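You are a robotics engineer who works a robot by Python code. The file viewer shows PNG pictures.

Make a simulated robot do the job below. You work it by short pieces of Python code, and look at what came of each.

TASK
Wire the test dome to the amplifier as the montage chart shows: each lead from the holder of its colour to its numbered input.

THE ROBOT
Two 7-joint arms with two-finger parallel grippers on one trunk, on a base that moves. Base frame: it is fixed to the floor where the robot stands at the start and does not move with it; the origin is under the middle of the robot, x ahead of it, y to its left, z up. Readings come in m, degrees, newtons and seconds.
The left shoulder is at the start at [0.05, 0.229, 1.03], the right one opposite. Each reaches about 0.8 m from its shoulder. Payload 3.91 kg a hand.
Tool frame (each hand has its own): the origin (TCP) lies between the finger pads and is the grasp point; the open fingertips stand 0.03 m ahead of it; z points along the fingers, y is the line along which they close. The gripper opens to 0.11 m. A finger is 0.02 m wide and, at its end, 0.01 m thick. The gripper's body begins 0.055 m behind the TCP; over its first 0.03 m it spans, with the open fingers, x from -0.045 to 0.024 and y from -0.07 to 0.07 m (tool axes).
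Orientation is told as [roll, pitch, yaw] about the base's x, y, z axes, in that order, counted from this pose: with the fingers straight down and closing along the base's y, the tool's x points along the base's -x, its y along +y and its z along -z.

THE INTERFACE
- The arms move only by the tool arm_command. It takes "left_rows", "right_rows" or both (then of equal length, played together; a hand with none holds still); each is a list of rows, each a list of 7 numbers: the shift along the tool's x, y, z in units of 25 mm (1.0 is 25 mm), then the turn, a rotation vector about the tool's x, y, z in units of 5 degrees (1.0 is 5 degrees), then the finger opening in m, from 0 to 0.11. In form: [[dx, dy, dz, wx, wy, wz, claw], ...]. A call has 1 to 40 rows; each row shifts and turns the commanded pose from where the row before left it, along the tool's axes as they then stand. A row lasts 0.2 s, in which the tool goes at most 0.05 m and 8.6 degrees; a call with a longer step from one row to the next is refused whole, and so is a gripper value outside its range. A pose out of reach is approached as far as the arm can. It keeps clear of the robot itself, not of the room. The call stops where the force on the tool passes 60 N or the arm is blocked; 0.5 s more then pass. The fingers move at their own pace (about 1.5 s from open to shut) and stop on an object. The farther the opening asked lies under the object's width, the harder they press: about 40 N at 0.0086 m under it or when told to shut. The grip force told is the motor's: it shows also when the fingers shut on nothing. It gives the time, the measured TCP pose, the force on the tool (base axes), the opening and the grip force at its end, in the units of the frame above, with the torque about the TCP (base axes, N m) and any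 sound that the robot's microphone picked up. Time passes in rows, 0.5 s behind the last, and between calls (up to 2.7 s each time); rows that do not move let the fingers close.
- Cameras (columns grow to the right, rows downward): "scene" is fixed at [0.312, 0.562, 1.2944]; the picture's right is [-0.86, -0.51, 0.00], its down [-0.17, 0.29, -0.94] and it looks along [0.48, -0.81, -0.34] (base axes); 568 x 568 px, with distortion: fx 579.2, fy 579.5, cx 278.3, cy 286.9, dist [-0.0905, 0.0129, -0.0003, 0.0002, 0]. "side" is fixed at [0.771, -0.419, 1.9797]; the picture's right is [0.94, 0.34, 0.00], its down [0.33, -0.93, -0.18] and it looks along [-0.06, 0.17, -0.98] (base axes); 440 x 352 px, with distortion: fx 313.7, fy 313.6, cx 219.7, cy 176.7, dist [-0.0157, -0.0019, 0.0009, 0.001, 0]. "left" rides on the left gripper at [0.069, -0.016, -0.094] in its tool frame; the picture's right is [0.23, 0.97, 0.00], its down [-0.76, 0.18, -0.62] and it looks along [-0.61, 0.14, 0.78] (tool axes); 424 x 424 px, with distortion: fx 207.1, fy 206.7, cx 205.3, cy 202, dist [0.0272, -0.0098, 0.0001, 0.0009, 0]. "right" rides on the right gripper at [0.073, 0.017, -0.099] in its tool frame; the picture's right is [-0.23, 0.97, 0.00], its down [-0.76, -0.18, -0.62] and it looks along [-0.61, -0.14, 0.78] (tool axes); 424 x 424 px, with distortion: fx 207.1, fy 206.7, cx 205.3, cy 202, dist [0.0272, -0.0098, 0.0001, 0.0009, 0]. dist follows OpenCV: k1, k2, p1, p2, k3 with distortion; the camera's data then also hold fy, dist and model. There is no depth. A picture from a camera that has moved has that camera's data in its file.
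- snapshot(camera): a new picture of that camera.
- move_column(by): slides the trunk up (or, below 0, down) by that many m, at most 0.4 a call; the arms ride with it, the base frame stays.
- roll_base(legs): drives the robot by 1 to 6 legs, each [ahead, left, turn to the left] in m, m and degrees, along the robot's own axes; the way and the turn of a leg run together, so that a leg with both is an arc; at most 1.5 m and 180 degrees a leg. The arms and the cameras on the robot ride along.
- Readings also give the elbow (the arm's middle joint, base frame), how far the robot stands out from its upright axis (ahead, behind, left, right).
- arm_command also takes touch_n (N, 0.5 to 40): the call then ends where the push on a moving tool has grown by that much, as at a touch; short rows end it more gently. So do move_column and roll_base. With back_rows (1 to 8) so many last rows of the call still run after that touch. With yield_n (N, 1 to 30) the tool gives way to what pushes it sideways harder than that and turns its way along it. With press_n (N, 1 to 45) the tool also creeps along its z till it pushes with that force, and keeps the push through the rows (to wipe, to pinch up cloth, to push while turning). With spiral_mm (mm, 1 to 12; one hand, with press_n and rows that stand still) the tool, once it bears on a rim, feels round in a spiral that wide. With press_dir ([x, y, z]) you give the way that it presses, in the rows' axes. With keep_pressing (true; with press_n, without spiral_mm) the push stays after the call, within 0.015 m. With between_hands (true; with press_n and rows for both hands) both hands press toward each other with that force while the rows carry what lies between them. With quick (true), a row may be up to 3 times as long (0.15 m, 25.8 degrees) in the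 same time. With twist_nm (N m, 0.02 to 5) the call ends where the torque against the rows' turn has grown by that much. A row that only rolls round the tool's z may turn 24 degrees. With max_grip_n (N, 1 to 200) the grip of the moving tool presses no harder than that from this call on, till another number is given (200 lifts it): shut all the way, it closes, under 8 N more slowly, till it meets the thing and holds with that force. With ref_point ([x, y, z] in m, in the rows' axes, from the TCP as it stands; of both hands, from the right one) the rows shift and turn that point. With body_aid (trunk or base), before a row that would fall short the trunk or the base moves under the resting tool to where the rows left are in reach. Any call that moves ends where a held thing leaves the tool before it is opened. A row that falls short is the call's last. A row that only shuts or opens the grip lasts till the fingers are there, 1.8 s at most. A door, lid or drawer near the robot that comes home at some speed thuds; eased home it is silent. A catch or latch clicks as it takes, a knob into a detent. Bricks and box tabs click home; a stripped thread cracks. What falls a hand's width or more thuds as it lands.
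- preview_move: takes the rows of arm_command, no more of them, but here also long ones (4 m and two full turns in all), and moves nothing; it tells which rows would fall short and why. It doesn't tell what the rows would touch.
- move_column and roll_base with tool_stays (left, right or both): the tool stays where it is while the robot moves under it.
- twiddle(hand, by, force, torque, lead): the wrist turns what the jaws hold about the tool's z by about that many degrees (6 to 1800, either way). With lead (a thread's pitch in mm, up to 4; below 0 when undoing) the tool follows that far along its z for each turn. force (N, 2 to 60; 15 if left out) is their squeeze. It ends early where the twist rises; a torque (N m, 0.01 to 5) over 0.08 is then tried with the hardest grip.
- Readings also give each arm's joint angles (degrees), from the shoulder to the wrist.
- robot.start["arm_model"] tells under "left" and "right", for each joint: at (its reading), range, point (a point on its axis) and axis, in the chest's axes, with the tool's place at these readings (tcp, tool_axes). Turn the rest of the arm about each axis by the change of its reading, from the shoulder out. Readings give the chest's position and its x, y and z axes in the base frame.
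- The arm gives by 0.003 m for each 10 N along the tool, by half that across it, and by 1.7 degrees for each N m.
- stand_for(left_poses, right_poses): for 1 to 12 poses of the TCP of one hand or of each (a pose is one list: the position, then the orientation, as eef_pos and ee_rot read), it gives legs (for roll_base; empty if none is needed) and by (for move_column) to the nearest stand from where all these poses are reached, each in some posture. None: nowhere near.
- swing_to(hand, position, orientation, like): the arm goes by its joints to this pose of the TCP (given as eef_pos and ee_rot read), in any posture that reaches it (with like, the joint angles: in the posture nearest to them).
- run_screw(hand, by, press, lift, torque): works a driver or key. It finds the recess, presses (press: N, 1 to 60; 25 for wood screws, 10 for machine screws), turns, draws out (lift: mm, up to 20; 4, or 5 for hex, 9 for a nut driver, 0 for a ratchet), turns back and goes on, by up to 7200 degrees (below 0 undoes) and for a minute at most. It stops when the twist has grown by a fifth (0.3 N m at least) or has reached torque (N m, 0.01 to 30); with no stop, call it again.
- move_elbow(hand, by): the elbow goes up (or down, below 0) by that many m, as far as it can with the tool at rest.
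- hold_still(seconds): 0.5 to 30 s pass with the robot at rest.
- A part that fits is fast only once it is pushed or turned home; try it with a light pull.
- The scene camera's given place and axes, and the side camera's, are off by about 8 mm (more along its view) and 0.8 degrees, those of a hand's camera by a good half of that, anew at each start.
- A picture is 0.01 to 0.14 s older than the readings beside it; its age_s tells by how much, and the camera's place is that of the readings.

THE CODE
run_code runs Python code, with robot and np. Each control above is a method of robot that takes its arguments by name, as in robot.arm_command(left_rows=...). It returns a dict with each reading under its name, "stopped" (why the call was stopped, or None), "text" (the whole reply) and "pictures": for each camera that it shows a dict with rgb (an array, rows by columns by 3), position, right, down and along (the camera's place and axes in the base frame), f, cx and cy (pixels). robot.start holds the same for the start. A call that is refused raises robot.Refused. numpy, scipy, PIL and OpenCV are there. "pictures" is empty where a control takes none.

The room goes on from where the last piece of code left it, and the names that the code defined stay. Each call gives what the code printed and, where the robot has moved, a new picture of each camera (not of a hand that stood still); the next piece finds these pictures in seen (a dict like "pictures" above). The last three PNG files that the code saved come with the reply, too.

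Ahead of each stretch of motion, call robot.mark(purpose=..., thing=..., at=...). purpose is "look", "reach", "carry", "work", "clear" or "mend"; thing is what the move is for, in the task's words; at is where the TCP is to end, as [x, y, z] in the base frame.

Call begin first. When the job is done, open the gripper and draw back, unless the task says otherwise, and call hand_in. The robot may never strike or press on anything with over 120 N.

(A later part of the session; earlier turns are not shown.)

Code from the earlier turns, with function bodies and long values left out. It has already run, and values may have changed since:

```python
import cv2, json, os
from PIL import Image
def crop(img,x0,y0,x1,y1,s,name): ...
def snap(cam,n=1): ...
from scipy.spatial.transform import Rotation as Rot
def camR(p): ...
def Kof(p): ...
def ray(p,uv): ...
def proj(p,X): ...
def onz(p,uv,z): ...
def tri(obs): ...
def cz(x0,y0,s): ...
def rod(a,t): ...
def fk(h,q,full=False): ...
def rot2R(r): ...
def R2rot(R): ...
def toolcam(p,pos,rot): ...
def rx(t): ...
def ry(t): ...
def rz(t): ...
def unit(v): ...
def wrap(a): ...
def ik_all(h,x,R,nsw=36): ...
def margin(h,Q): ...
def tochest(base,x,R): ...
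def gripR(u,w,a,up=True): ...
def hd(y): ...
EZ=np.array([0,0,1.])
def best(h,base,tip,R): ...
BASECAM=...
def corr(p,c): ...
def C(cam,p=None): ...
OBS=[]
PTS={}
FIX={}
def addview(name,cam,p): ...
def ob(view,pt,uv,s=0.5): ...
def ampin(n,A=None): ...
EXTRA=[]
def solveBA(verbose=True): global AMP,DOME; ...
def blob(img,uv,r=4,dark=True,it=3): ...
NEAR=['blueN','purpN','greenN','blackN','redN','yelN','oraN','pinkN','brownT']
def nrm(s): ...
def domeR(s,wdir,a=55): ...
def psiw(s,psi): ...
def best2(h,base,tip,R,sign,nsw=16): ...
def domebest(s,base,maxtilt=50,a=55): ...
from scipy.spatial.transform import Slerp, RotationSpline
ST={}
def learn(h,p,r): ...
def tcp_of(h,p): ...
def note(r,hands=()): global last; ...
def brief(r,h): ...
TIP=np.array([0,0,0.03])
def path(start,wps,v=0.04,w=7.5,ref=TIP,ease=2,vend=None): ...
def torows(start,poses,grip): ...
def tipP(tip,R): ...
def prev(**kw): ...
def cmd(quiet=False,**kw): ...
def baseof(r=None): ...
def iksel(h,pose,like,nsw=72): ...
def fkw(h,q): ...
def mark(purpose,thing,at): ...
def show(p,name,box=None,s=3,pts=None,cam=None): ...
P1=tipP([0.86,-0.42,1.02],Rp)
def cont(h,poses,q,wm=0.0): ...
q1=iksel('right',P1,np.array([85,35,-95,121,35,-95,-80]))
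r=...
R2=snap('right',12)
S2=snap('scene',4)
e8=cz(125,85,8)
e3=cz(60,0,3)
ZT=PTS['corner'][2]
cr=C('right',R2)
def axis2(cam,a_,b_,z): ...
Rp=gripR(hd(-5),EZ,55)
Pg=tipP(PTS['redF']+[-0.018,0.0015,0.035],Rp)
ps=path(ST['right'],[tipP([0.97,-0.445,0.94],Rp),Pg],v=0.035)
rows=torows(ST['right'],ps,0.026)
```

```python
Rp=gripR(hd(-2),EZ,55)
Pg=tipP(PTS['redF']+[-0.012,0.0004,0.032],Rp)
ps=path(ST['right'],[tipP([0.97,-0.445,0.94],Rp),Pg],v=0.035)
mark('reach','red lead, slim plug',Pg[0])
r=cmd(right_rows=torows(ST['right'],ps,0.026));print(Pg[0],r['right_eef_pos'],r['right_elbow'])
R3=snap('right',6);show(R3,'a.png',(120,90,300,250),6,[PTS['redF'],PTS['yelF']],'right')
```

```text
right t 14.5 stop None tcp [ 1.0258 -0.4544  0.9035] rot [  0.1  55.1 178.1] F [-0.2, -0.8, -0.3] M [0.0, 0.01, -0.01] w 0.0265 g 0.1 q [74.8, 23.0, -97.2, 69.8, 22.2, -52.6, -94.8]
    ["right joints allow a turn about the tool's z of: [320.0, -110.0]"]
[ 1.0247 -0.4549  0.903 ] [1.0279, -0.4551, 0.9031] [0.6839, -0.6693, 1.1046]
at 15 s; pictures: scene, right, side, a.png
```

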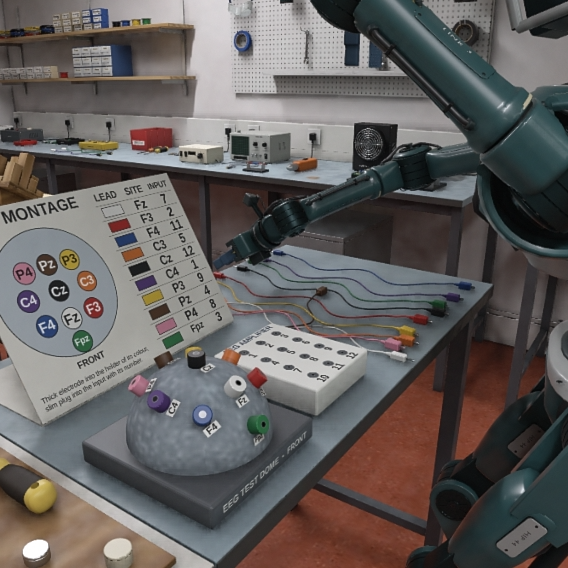

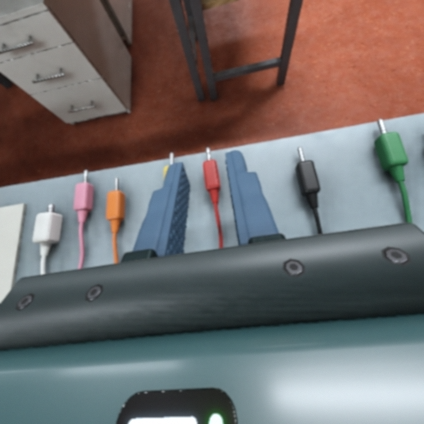

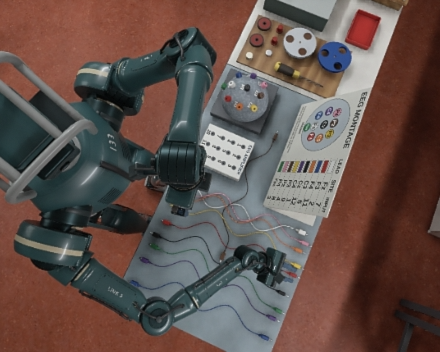

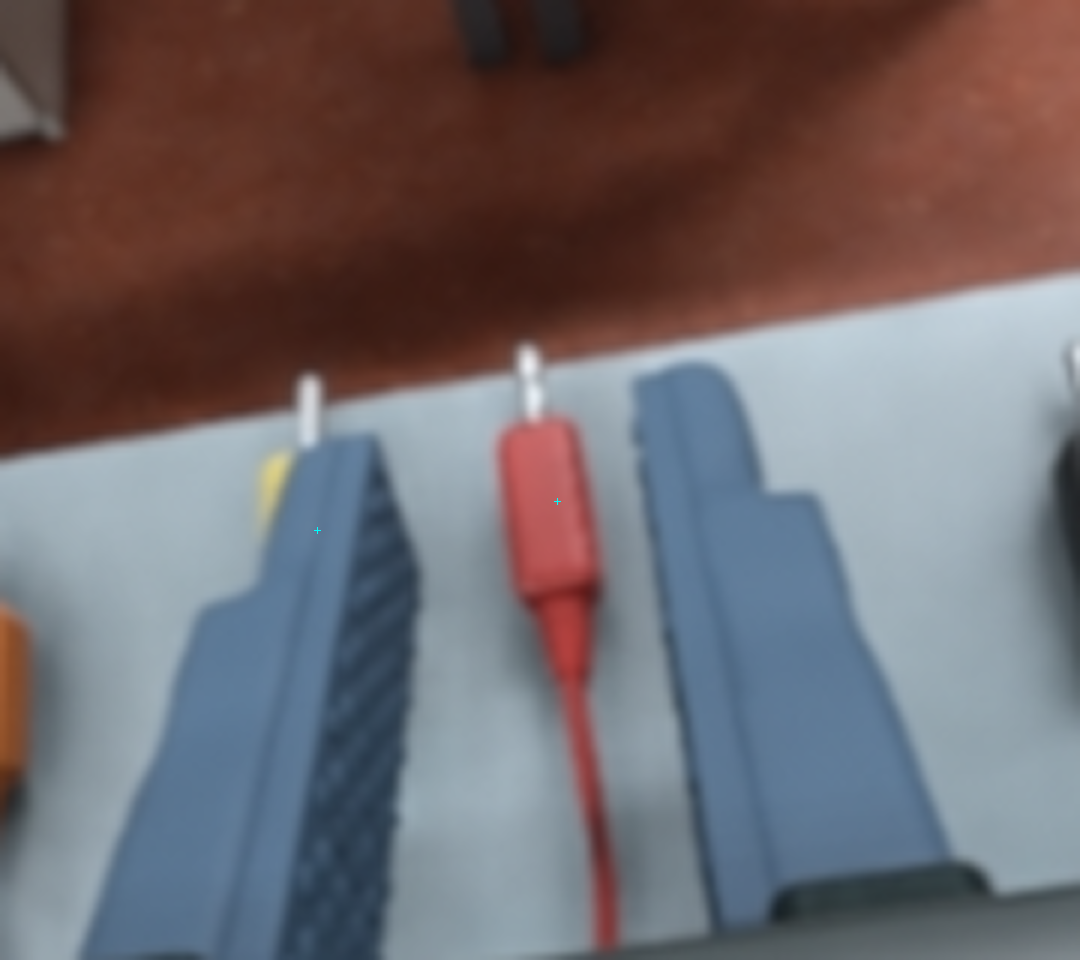

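```python
show(R3,'a.png',(20,150,200,280),7);show(R3,'b.png',(270,105,424,240),7)
f6=cz(120,90,6);cr=C('right',R3)
for nm,uv,z in [('tip',(528,345),.006),('frontL',(500,425),.012),('frontR',(578,418),.012),('backL',(520,592),.012),('backR',(597,582),.012),('relief',(572,680),.006),('yeltip',(310,374),.006)]:
    print(nm,onz(cr,f6(*uv),ZT+z))
for nm,uv in [('La',(377,436)),('Lb',(421,572)),('Ra',(634,380))]:
    print(nm,onz(C('right'),f6(*uv),0.03))
```

```text
tip [ 1.0862 -0.4562  0.8533]
frontL [ 1.0715 -0.4509  0.8593]
frontR [ 1.0698 -0.4614  0.8593]
backL [ 1.0473 -0.4496  0.8593]
backR [ 1.0463 -0.4596  0.8593]
relief [ 1.036  -0.4536  0.8533]
yeltip [ 1.0903 -0.424   0.8533]
La [ 0.0077 -0.0141  0.03  ]
Lb [-0.0101 -0.0142  0.03  ]
Ra [0.008  0.0137 0.03  ]
at 15 s; pictures: a.png, b.png
```

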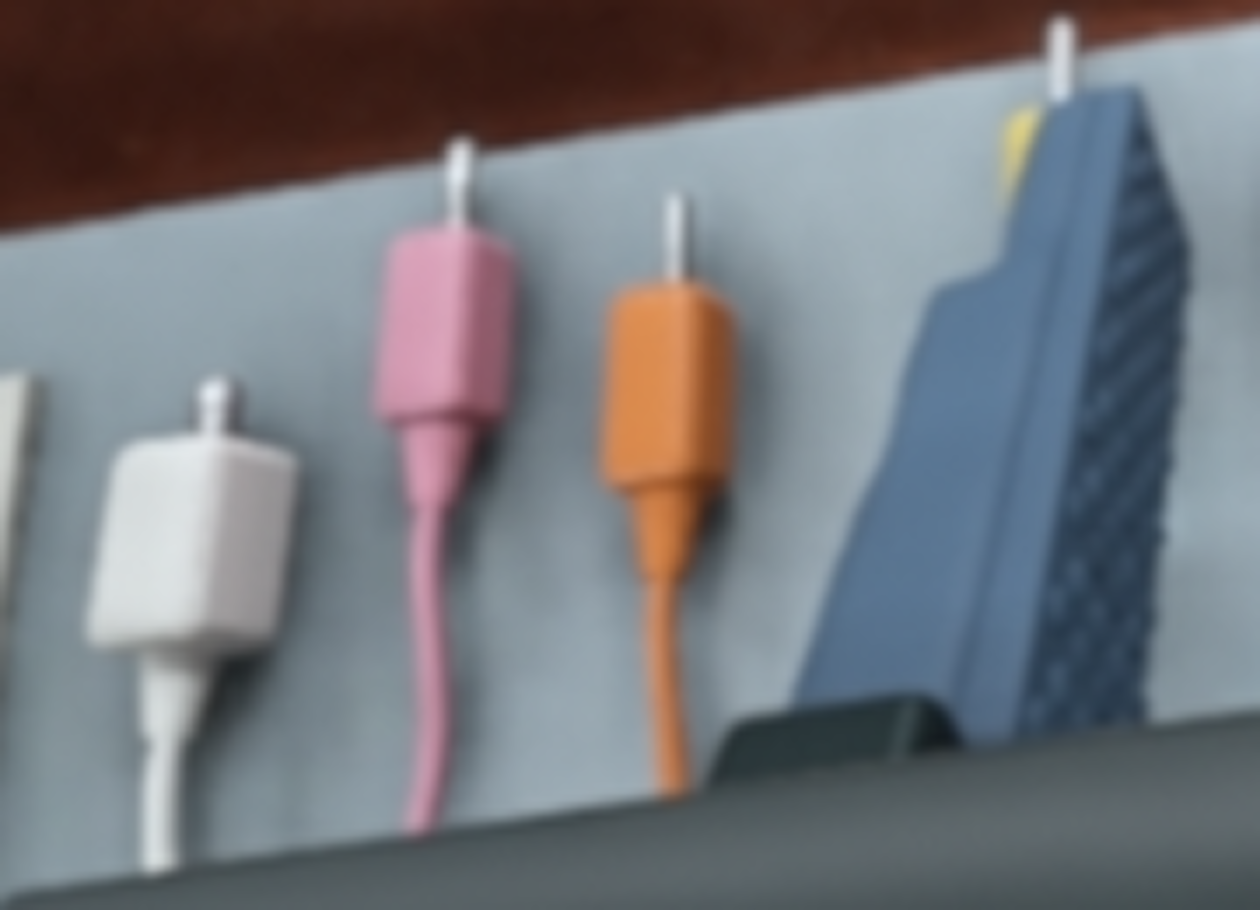

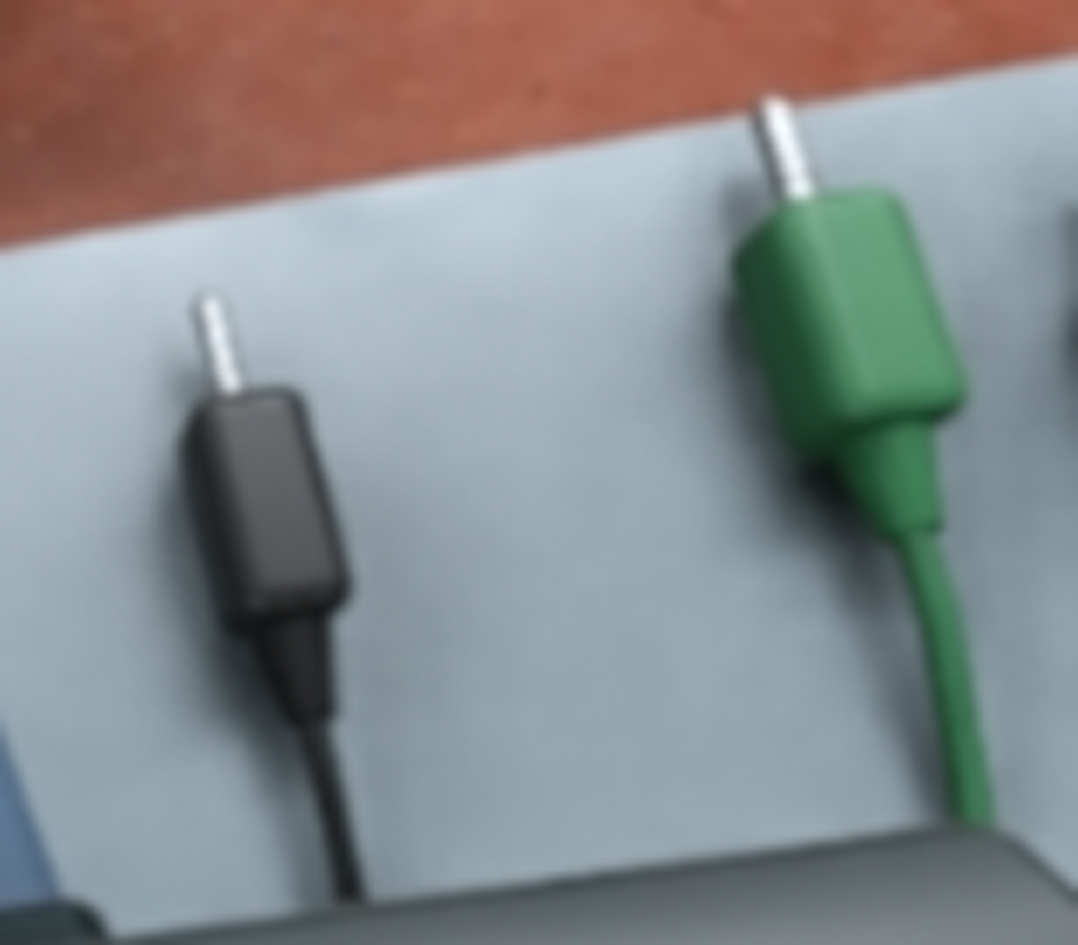

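```python
addview('R3','right',R3);g7=cz(20,150,7);h7=cz(270,105,7)
for k,uv in {'whiteF':g7(194,545),'pinkF':g7(448,325),'oraF':g7(670,386),'redF':f6(549,505),'blackF':h7(266,508),'greenF':h7(851,322),
  'pinktip':g7(461,143),'oratip':g7(678,197),'yeltip':g7(1061,21),'redtip':f6(528,348),'greentip':h7(770,100)}.items(): ob('R3',k,uv,0.4)
for k,uv in {'pinktip':e8(236,152),'yeltip':e8(599,52),'redtip':e8(745,17),'greentip':e3(716,204)}.items(): ob('R2',k,uv,0.5)
OBS[:]=[o for o in OBS if o[1]!='oratip']
for nm,sx,sy,uv in [('La2',1,-1,(377,436)),('Lb2',-1,-1,(421,572)),('Ra2',1,1,(634,380))]:
    FIX['@'+nm]=(lambda sx,sy:(lambda tw:np.array([sx*tw,sy*0.0132,0.03])))(sx,sy);ob('RT','@'+nm,f6(*uv),1.0)
addview('RT','right',BASECAM['right']);addview('LT','left',BASECAM['left'])
dd=solveBA();ZT=PTS['corner'][2];print(ZT,[(k,PTS[k]) for k in ['redF','redtip','yelF','yeltip','pinkF','pinktip','greenF','greentip','whiteF','oraF']])
lib4=r'''
DIM={'slim':dict(L=0.024,W=0.011,H=0.011,pin=0.014,rel=0.012),'thick':dict(L=0.026,W=0.015,H=0.015,pin=0.010,rel=0.012)}
def plugsegs(c,u,w,kind):
    d=DIM[kind];s=np.cross(w,u);V={}
    for i in(-1,1):
        for j in(-1,1):
            for k in(-1,1): V[i,j,k]=c+u*i*d['L']/2+s*j*d['W']/2+w*k*d['H']/2
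    S=[(V[a],V[b]) for a in V for b in V if a<b and sum(x!=y for x,y in zip(a,b))==1]
    S+=[(c+u*d['L']/2,c+u*(d['L']/2+d['pin'])),(c-u*d['L']/2,c-u*(d['L']/2+d['rel']))];return S
def circ(c,n,r,k=20):
    a=unit(np.cross(n,[0.3,0.5,0.1]));b=np.cross(n,a);P=[c+r*(a*np.cos(t)+b*np.sin(t)) for t in np.linspace(0,2*np.pi,k+1)];return list(zip(P[:-1],P[1:]))
def ov(p,cam,name,segs,center=None,half=50,s=8,box=None,col=(0,255,255),ret=False):
    q=C(cam,p);img=p['rgb'];H,W=img.shape[:2]
    if box is None:
        u,v=proj(q,center)[0];x0=int(np.clip(u-half,0,W-2*half));y0=int(np.clip(v-half,0,H-2*half));box=(x0,y0,x0+2*half,y0+2*half)
    x0,y0,x1,y1=box;c=cv2.resize(img[y0:y1,x0:x1],None,fx=s,fy=s,interpolation=cv2.INTER_CUBIC).copy()
    for a,b in segs:
        uv=(proj(q,np.array([a,b]))-[x0,y0]+0.5)*s-0.5
        if np.abs(uv).max()<5000: cv2.line(c,tuple(int(t) for t in (uv[0]*16).round()),tuple(int(t) for t in (uv[1]*16).round()),col,1,cv2.LINE_AA,4)
    if name: Image.fromarray(c).save(name)
    print(name,'box',box,'s',s)
    return (c,cz(x0,y0,s)) if ret else cz(x0,y0,s)
'''
exec(lib4)
def yawof(a,b): d=a-b;return np.degrees(np.arctan2(d[1],d[0]))
sg=plugsegs(PTS['redF'],hd(-3),EZ,'slim')+plugsegs(PTS['pinkF'],hd(-4),EZ,'slim')+plugsegs(PTS['oraF'],hd(-4),EZ,'slim')+plugsegs(PTS['whiteF'],hd(-5),EZ,'thick')+plugsegs(PTS['blackF'],hd(-5),EZ,'slim')+plugsegs(PTS['greenF'],hd(-5),EZ,'slim')
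ov(R3,'right','a.png',sg,box=(20,135,235,275),s=7);ov(R3,'right','b.png',sg,box=(270,105,424,240),s=7)
```

```text
scene [ 2.1 11.6 16.1] [-0.35  0.35  0.  ] sd [2.1 2.5 2.6] [0.12 0.11 0.14]
side [-0.6  0.7  1.6] [ 0.48  0.38 -0.25] sd [5.7 5.2 1.9] [0.26 0.29 0.09]
left [  2.4   3.4 -14.1] [0.06 0.2  0.05] sd [0.5 0.5 0.9] [0.08 0.07 0.08]
right [-0.5 -0.6 12.7] [-0.    0.08 -0.32] sd [0.4 0.4 0.7] [0.06 0.09 0.11]
amp [ 0.686  -0.1303  0.8922 -4.3361  0.0399  0.042 ] [0.0006 0.0007 0.001  0.1439 0.0001 0.0002]
dome [0.6943 0.0867 0.8808 0.1018] [0.0011 0.0015 0.0025 0.0018] tipw [np.float64(0.008446162496619069)]
S0 37 rms 0.34; D0 43 rms 0.3; L0 8 rms 0.7; R0 9 rms 0.39; LT 4 rms 0.69; RT 7 rms 1.37; L1 27 rms 0.23; R1 1 rms 0.08; R2 13 rms 0.38; R3 10 rms 0.16; 
worst [('RT', '@Rb', array([-0.08,  2.28])), ('RT', '@Lb2', array([ 0.28, -1.49])), ('RT', '@Ra2', array([-1.31,  0.36])), ('RT', '@Lb', array([-0.53, -1.16])), ('L0', 'in12', array([-1.2,  0.2])), ('S0', 'Pz', array([ 0.14, -1.17]))]
0.8473786863769621 [('redF', array([ 1.0613, -0.4554,  0.8539])), ('redtip', array([ 1.0875, -0.4562,  0.8511])), ('yelF', array([ 1.0651, -0.4216,  0.8535])), ('yeltip', array([ 1.0915, -0.4234,  0.8507])), ('pinkF', array([ 1.068 , -0.3388,  0.8531])), ('pinktip', array([ 1.0943, -0.3396,  0.852 ])), ('greenF', array([ 1.048 , -0.5839,  0.853 ])), ('greentip', array([ 1.077 , -0.5896,  0.8485])), ('whiteF', array([ 1.0453, -0.3064,  0.8557])), ('oraF', array([ 1.053 , -0.3695,  0.8535]))]
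a.png box (20, 135, 235, 275) s 7
b.png box (270, 105, 424, 240) s 7
at 15 s; pictures: a.png, b.png
```

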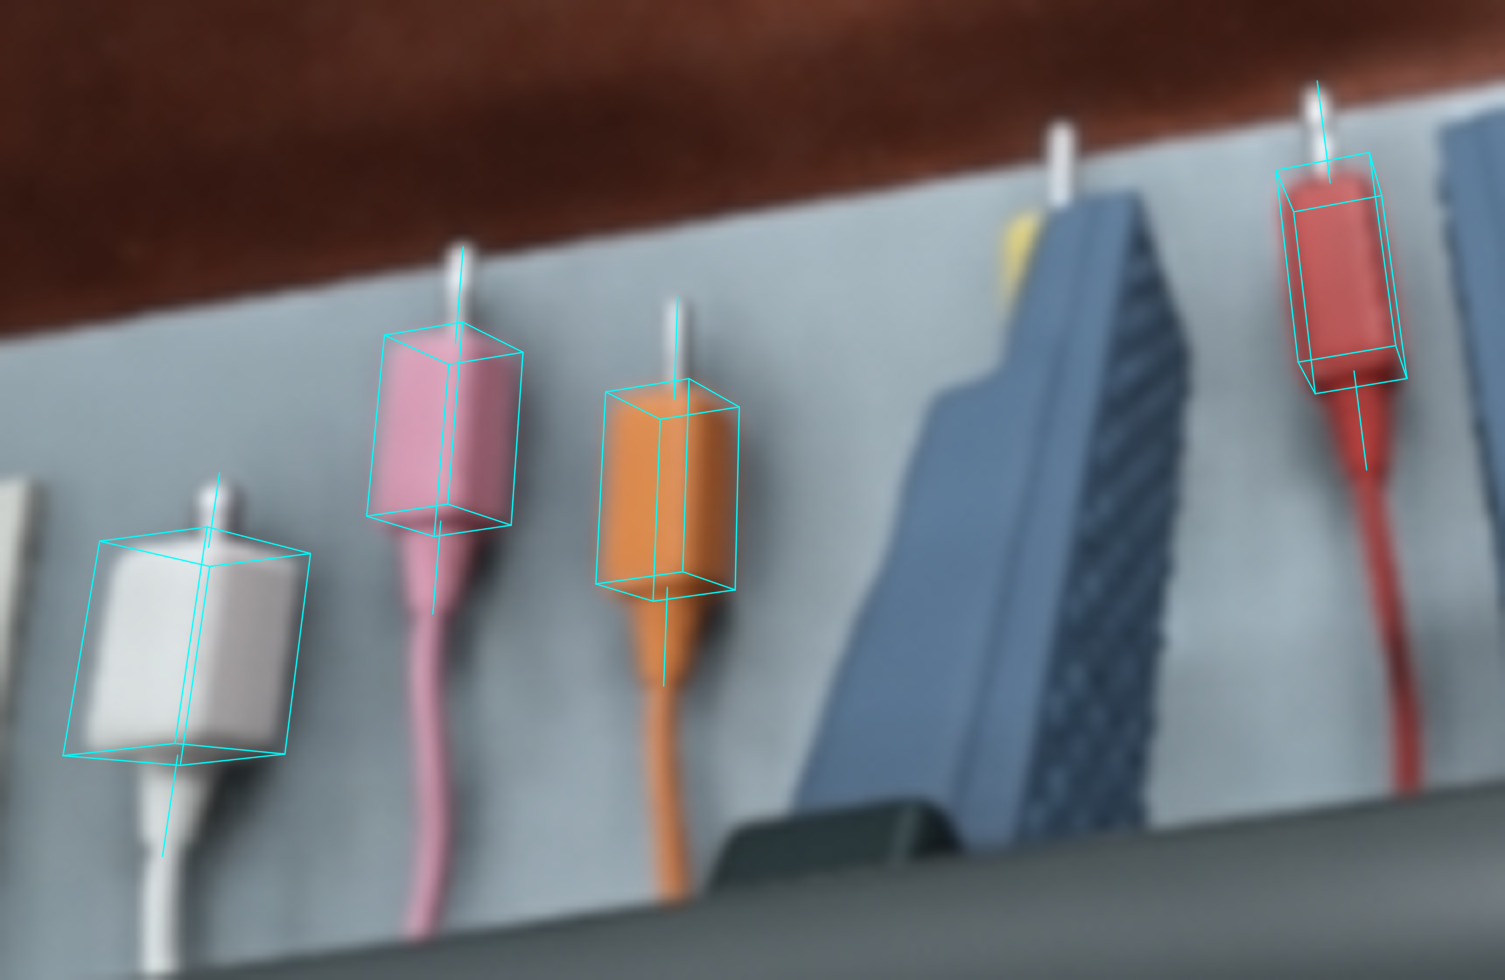

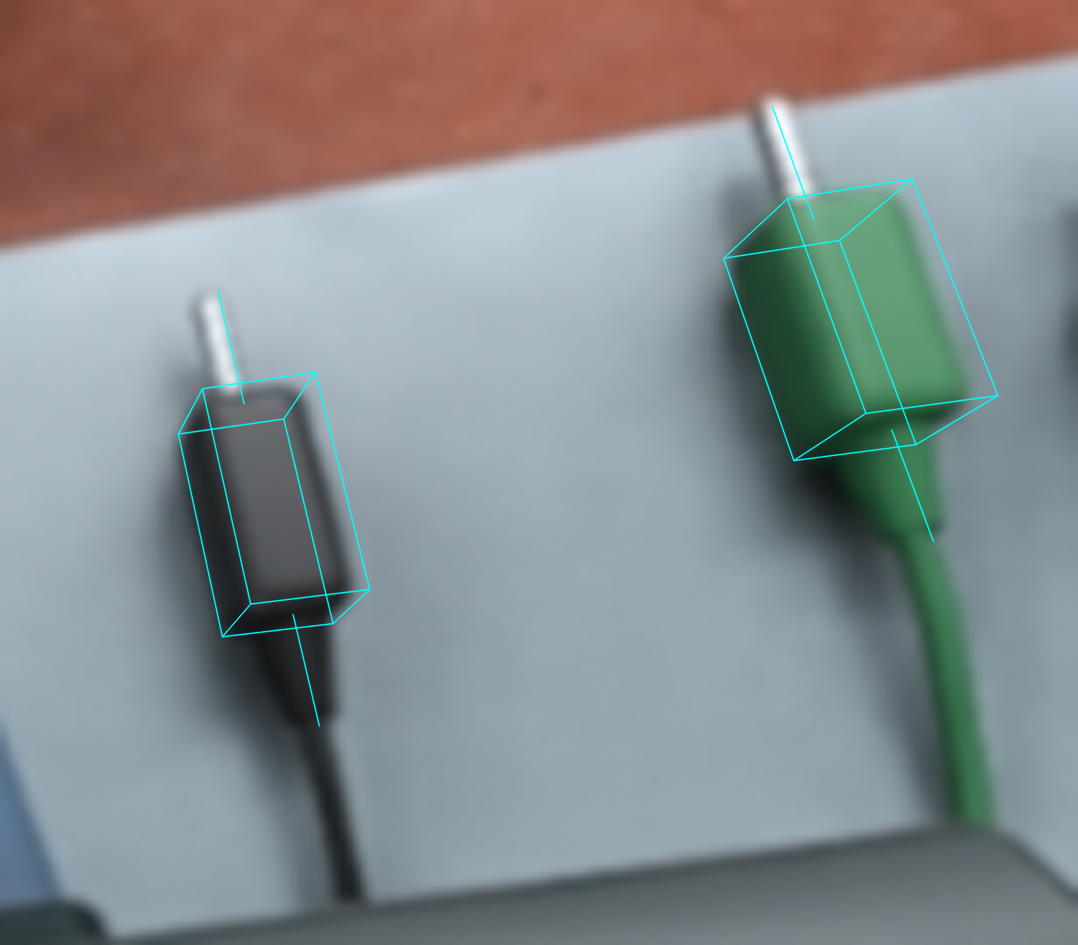

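```python
DIM['slim'].update(W=0.010,H=0.011);DIM['thick'].update(W=0.014,H=0.015,pin=0.009)
u=hd(-3);c=np.array([1.0607,-0.4551,ZT+0.0055]);Rp=gripR(u,EZ,55)
T=c+0.004*u;T[2]=ZT+0.0098
Pg=tipP(T,Rp)
ps=path(ST['right'],[tipP(T+[-0.002,0,0.012],Rp),Pg],v=0.010,ease=2)
mark('reach','red lead, slim plug',Pg[0])
r=cmd(right_rows=torows(ST['right'],ps,0.026));print(Pg[0],r['right_eef_pos'],len(ps))
R4=snap('right',3);ov(R4,'right','a.png',plugsegs(c,u,EZ,'slim'),center=c,half=60,s=8)
```

```text
right t 16.2 stop None tcp [ 1.0411 -0.4542  0.8757] rot [ -0.1  55.4 177.2] F [0.6, 0.8, 1.1] M [0.02, -0.04, 0.01] w 0.0264 g 0.1 q [72.0, 18.8, -97.4, 60.6, 20.6, -48.1, -94.2]
    ["right joints allow a turn about the tool's z of: [330.0, -110.0]"]
[ 1.0402 -0.454   0.8744] [1.0405, -0.4549, 0.8751] 6
a.png box (148, 119, 268, 239) s 8
at 16 s; pictures: scene, right, side, a.png
```

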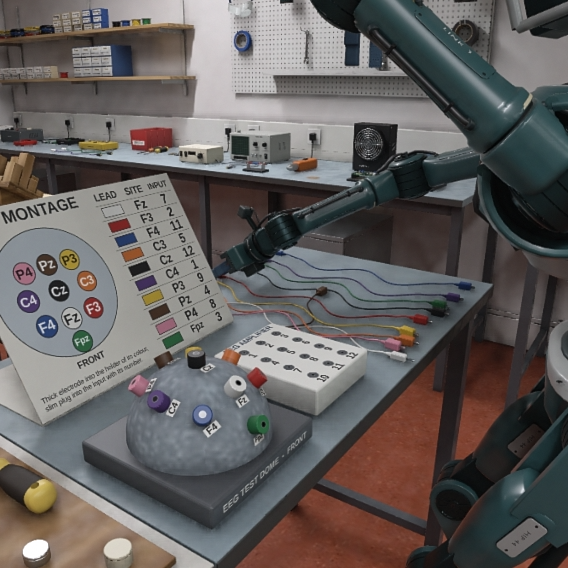

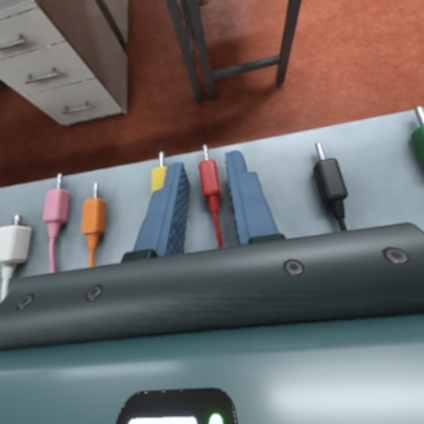

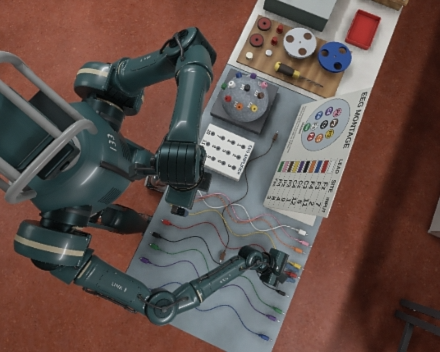

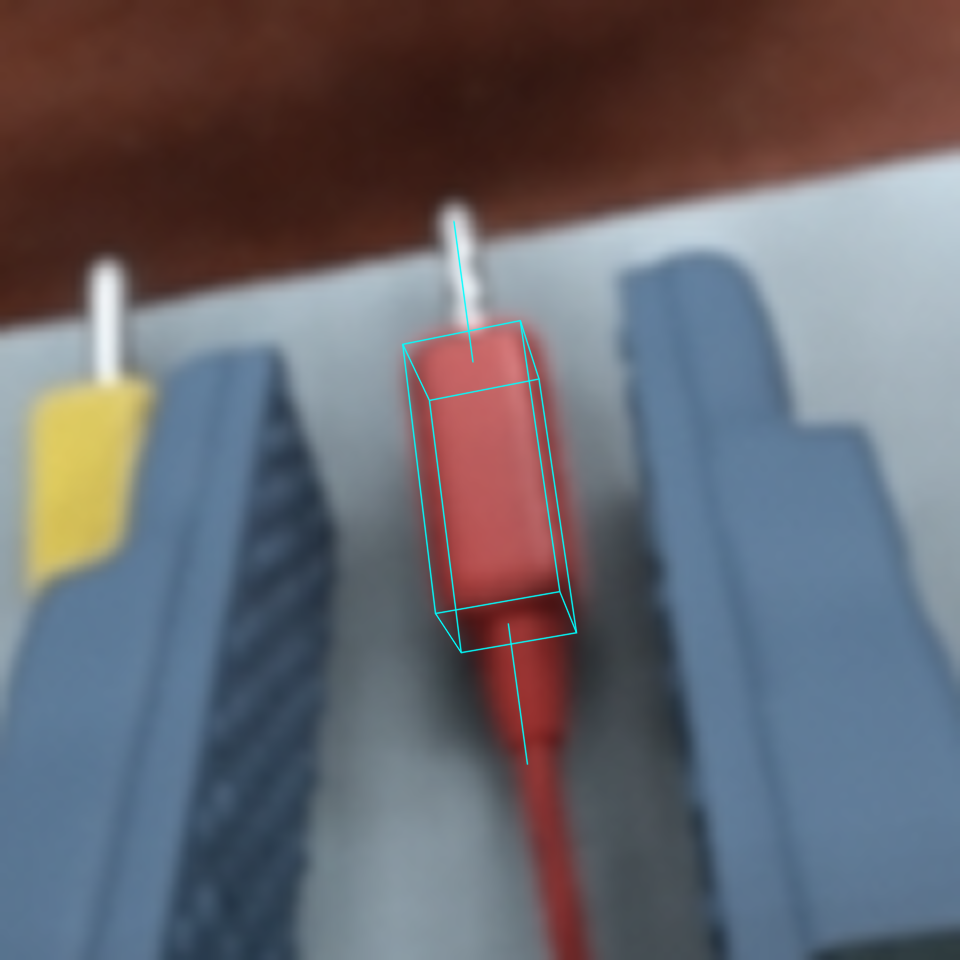

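```python
x,R=ST['right']
ps=[(x+[0,-0.0002,-0.0012],R),(x+[0,-0.0003,-0.0024],R)]
rows=torows(ST['right'],ps,[0.022,0.018])+[[0,0,0,0,0,0,0.0]]+[[0,0,0,0,0,0,0.0]]
r=cmd(right_rows=rows);print(r['right_eef_pos'],ST['right'][0]+ST['right'][1]@TIP-[0,0,ZT])
R5=snap('right',4);ov(R5,'right','a.png',plugsegs(c,u,EZ,'slim'),center=c,half=60,s=8)
```

```text
right t 17.4 stop None tcp [ 1.0399 -0.4559  0.8755] rot [ -0.1  55.4 176.6] F [-1.9, -1.5, 7.1] M [-0.03, -0.08, -0.01] w 0.0106 g 40.1 q [71.8, 18.8, -97.2, 60.5, 20.4, -48.4, -93.9]
    ["right joints allow a turn about the tool's z of: [330.0, -110.0]"]
[1.0397, -0.4555, 0.8752] [ 1.0646 -0.4573  0.011 ]
a.png box (145, 118, 265, 238) s 8
at 17 s; pictures: scene, right, side, a.png
```

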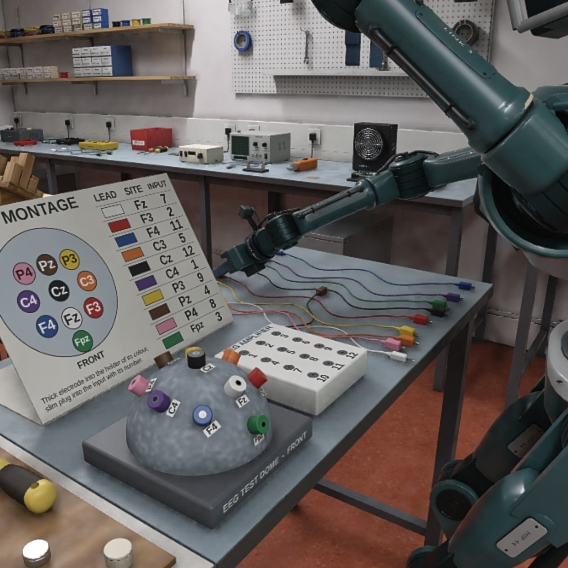

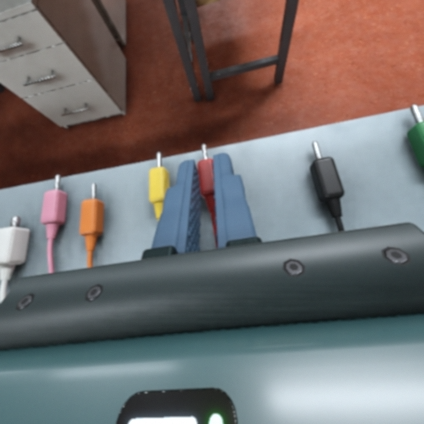

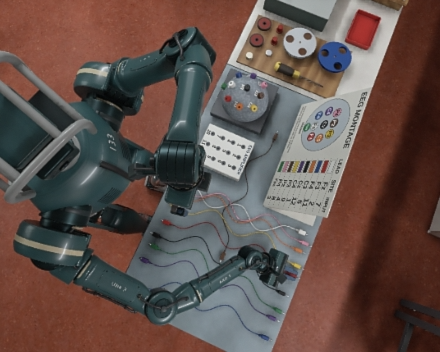

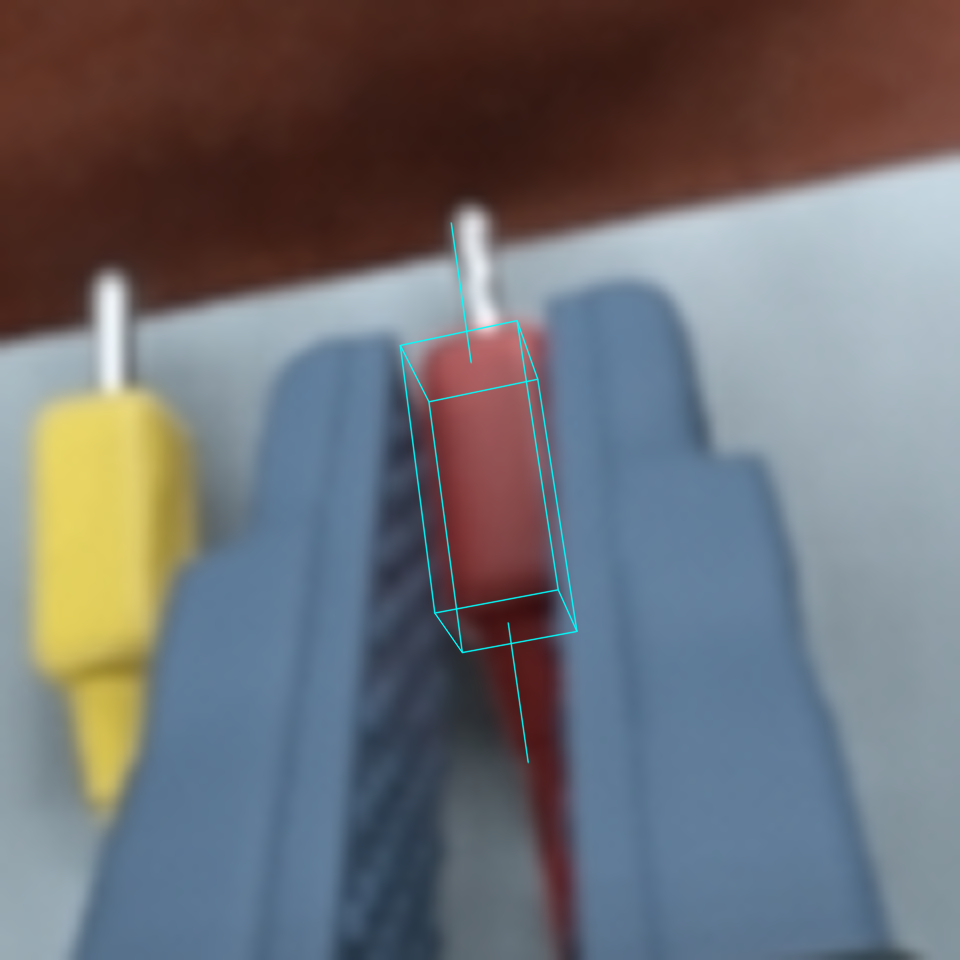

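```python
EXTRA.append(lambda P,A,D:[(P['corner'][2]-0.8503)/0.0007])
EXTRA[0]=lambda P,A,D:[(P[n][2]-P['corner'][2]-0.0075)/0.001 for n in NEAR+['whiteF']]+[(P[n][2]-P['corner'][2]-0.0055)/0.001 for n in ['whiteN','blueF','purpF','greenF','blackF']]
EXTRA[1]=lambda P,A,D:[(P[n][2]-P['corner'][2]-0.0055)/0.001 for n in ['redF','yelF','oraF','pinkF','brownS','redtip','yeltip','pinktip','greentip']]
addview('R4','right',R4);addview('R5','right',R5)
k4=cz(148,119,8);k5=cz(145,118,8)
ob('R4','redtip',k4(455,208),0.4);ob('R4','yeltip',k4(107,264),0.4);ob('R4','redF',k4(494,480),0.4);ob('R5','yeltip',k5(111,274),0.4);ob('R5','yelF',k5(113,535),0.5)
dd=solveBA();ZT=0.8503;print([(k,PTS[k]) for k in ['corner','redF','redtip','yelF','yeltip','pinkF','pinktip','greenF','greentip']])
x,R=ST['right']
tipw=onz(C('right',R5),k5(471,210),ZT+0.0055);tip_t=R.T@(tipw-x);w_t=R.T@EZ;u_t=unit(np.cross([0,1,0],w_t));u_t*=np.sign(u_t[2])
print('pin tip in tool',tip_t,u_t,w_t,(tip_t-TIP)@u_t,(tip_t-TIP)@w_t)
HOLD={'right':dict(tip=tip_t,u=u_t,w=np.cross(u_t,[0,1,0])*np.sign(np.cross(u_t,[0,1,0])@w_t),kind='slim')}
def pinP(h,tip,u,w):
    H=HOLD[h];w=unit(w-(w@u)*u);R=np.stack([u,np.cross(w,u),w],1)@np.stack([H['u'],np.cross(H['w'],H['u']),H['w']],1).T
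    return (np.array(tip,float)-R@H['tip'],R)
def heldsegs(h,pose=None):
    H=HOLD[h];x,R=ST[h] if pose is None else pose;d=DIM[H['kind']]
    return plugsegs(x+R@(H['tip']-H['u']*(d['pin']+d['L']/2)),R@H['u'],R@H['w'],H['kind'])
def sl(Ra,Rb,t): return Slerp([0,1],Rot.from_matrix([Ra,Rb]))(t).as_matrix()
def pad(ps,n):
    return list(ps)+[ps[-1]]*(n-len(ps))
Pe=pinP('right',ampin(2)+[0,0,0.015],-EZ,hd(-95));Ra=ST['right'][1];Rb=Pe[1]
wr=[tipP([1.05,-0.457,0.90],Ra),tipP([0.93,-0.45,0.99],sl(Ra,Rb,0.25)),tipP([0.81,-0.33,1.03],sl(Ra,Rb,0.65)),tipP([0.755,-0.18,0.99],sl(Ra,Rb,0.95)),Pe]
pr=path(ST['right'],wr,v=0.035,w=7)
RL=rot2R([0,0,-40]);pl=path(ST['left'],[(np.array([0.68,-0.15,1.27]),rot2R([0,0,-20])),(np.array([0.66,-0.01,1.18]),RL)],v=0.035,w=7)
n=max(len(pr),len(pl));print(len(pr),len(pl))
rr=torows(ST['right'],pad(pr,n),0.0);rl=torows(ST['left'],pad(pl,n),0.032)
prev(right_rows=rr,left_rows=rl)
```

```text
scene [ 1.7 11.7 15.8] [-0.31  0.39 -0.01] sd [2.  2.4 2.6] [0.12 0.1  0.14]
side [-1.3  0.1  1.3] [ 0.46  0.4  -0.2 ] sd [5.7 5.2 1.9] [0.26 0.29 0.09]
left [  2.5   3.5 -14.5] [0.07 0.2  0.08] sd [0.5 0.5 0.8] [0.08 0.07 0.08]
right [-0.5 -0.1 11.8] [ 0.06  0.11 -0.31] sd [0.4 0.4 0.7] [0.06 0.08 0.1 ]
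amp [ 0.6858 -0.1303  0.8927 -4.3663  0.0399  0.042 ] [0.0006 0.0007 0.001  0.1436 0.0001 0.0002]
dome [0.6942 0.0867 0.8812 0.1017] [0.0011 0.0015 0.0024 0.0017] tipw [np.float64(0.008479883288424613)]
S0 37 rms 0.35; D0 43 rms 0.3; L0 8 rms 0.71; R0 9 rms 0.41; LT 4 rms 0.77; RT 7 rms 1.45; L1 27 rms 0.21; R1 1 rms 0.07; R2 13 rms 0.58; R3 10 rms 0.41; R4 3 rms 0.68; R5 2 rms 0.38; 
worst [('RT', '@Rb', array([-0.54,  2.28])), ('RT', '@Lb2', array([ 0.54, -1.61])), ('RT', '@Lb', array([ 0.08, -1.34])), ('RT', '@Ra2', array([-1.3 ,  0.32])), ('R2', 'blackF', array([-0.39,  1.23])), ('RT', '@Ra', array([-0.45,  1.19]))]
[('corner', array([ 0.5051, -0.732 ,  0.8488])), ('redF', array([ 1.0605, -0.4556,  0.8548])), ('redtip', array([ 1.0864, -0.4567,  0.8539])), ('yelF', array([ 1.0643, -0.4221,  0.8544])), ('yeltip', array([ 1.0902, -0.4245,  0.8537])), ('pinkF', array([ 1.0673, -0.3392,  0.8542])), ('pinktip', array([ 1.093 , -0.3406,  0.854 ])), ('greenF', array([ 1.0473, -0.5839,  0.8541])), ('greentip', array([ 1.0741, -0.5868,  0.8534]))]
pin tip in tool [0.0097 0.0002 0.0486] [ 0.5685 -0.      0.8227] [ 0.8227 -0.0014 -0.5685] 0.020798479104522333 -0.002597945238574896
23 13
preview: left hand would fall short: row 12, 13 (row 12: joint 6, 7 at its end (1 is at the shoulder); short by 0.008 m and 1.0 degrees; another posture of the arm reaches the last pose; with body_aid the robot looks for a place from which the rows are in reach)
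at 17 s; pictures: scene, side
```

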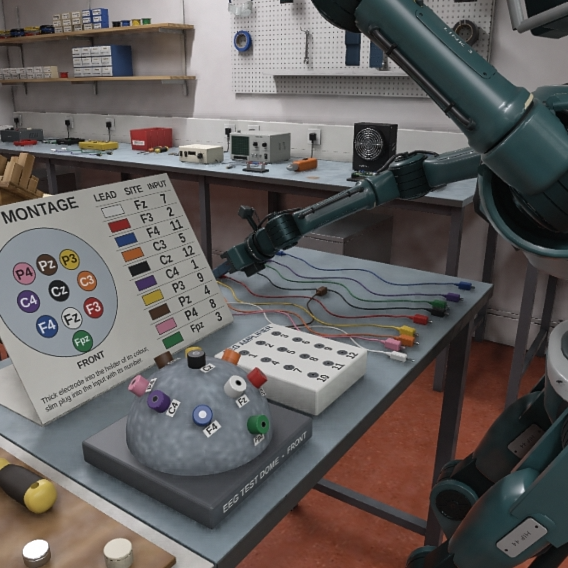

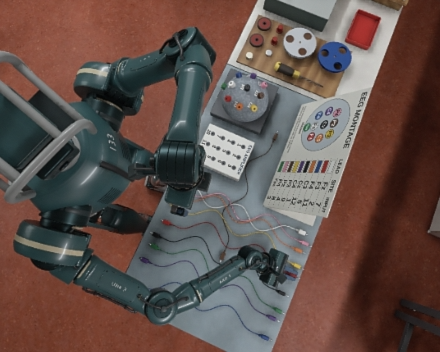

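```python
RL=rot2R([0,0,0]);pl=path(ST['left'],[(np.array([0.68,-0.17,1.27]),rot2R([0,0,3])),(np.array([0.68,0.02,1.17]),RL)],v=0.035,w=7)
rl=torows(ST['left'],pad(pl,n),0.032)
pv=prev(right_rows=rr,left_rows=rl)
if 'every row' in pv['text']:
    mark('carry','red lead, slim plug to input 2',Pe[0])
    r=cmd(right_rows=rr,left_rows=rl);print(Pe[0],r['right_elbow'])
    R6=snap('right',6);L6=snap('left',6);S6=snap('scene',4)
    sg=heldsegs('right')+sum([circ(ampin(i),EZ,0.006) for i in range(1,13)],[])
    ov(R6,'right','a.png',sg,box=(90,80,330,270),s=6);ov(L6,'left','b.png',sg,box=(40,30,300,230),s=5);ov(S6,'scene','c.png',sg,box=(200,250,380,400),s=7)
```

```text
preview: every row is in reach
left t 22.4 stop None tcp [0.677  0.0188 1.1703] rot [ 0.2 -0.2  0.3] F [0.4, 0.3, 0.4] M [-0.03, 0.0, -0.04] w 0.0325 g 0.2 q [127.6, 69.9, -100.7, 105.9, -70.7, 109.9, -146.3]
    ["left joints allow a turn about the tool's z of: [20.0, -320.0]", "right joints allow a turn about the tool's z of: [200.0, -170.0]"]
right t 22.4 stop None tcp [ 0.7403 -0.1531  0.949 ] rot [  0.1 -34.9  85.5] F [-0.6, 0.3, 0.0] M [-0.01, -0.03, 0.0] w 0.0106 g 39.9 q [61.2, -0.2, -69.4, 85.0, 61.6, -70.7, -5.4]
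    ["left joints allow a turn about the tool's z of: [20.0, -320.0]", "right joints allow a turn about the tool's z of: [200.0, -170.0]"]
[ 0.7439 -0.1544  0.9532] [0.6691, -0.5463, 1.0346]
a.png box (90, 80, 330, 270) s 6
b.png box (40, 30, 300, 230) s 5
c.png box (200, 250, 380, 400) s 7
at 22 s; pictures: scene, right, left, side, a.png, b.png, c.png
```

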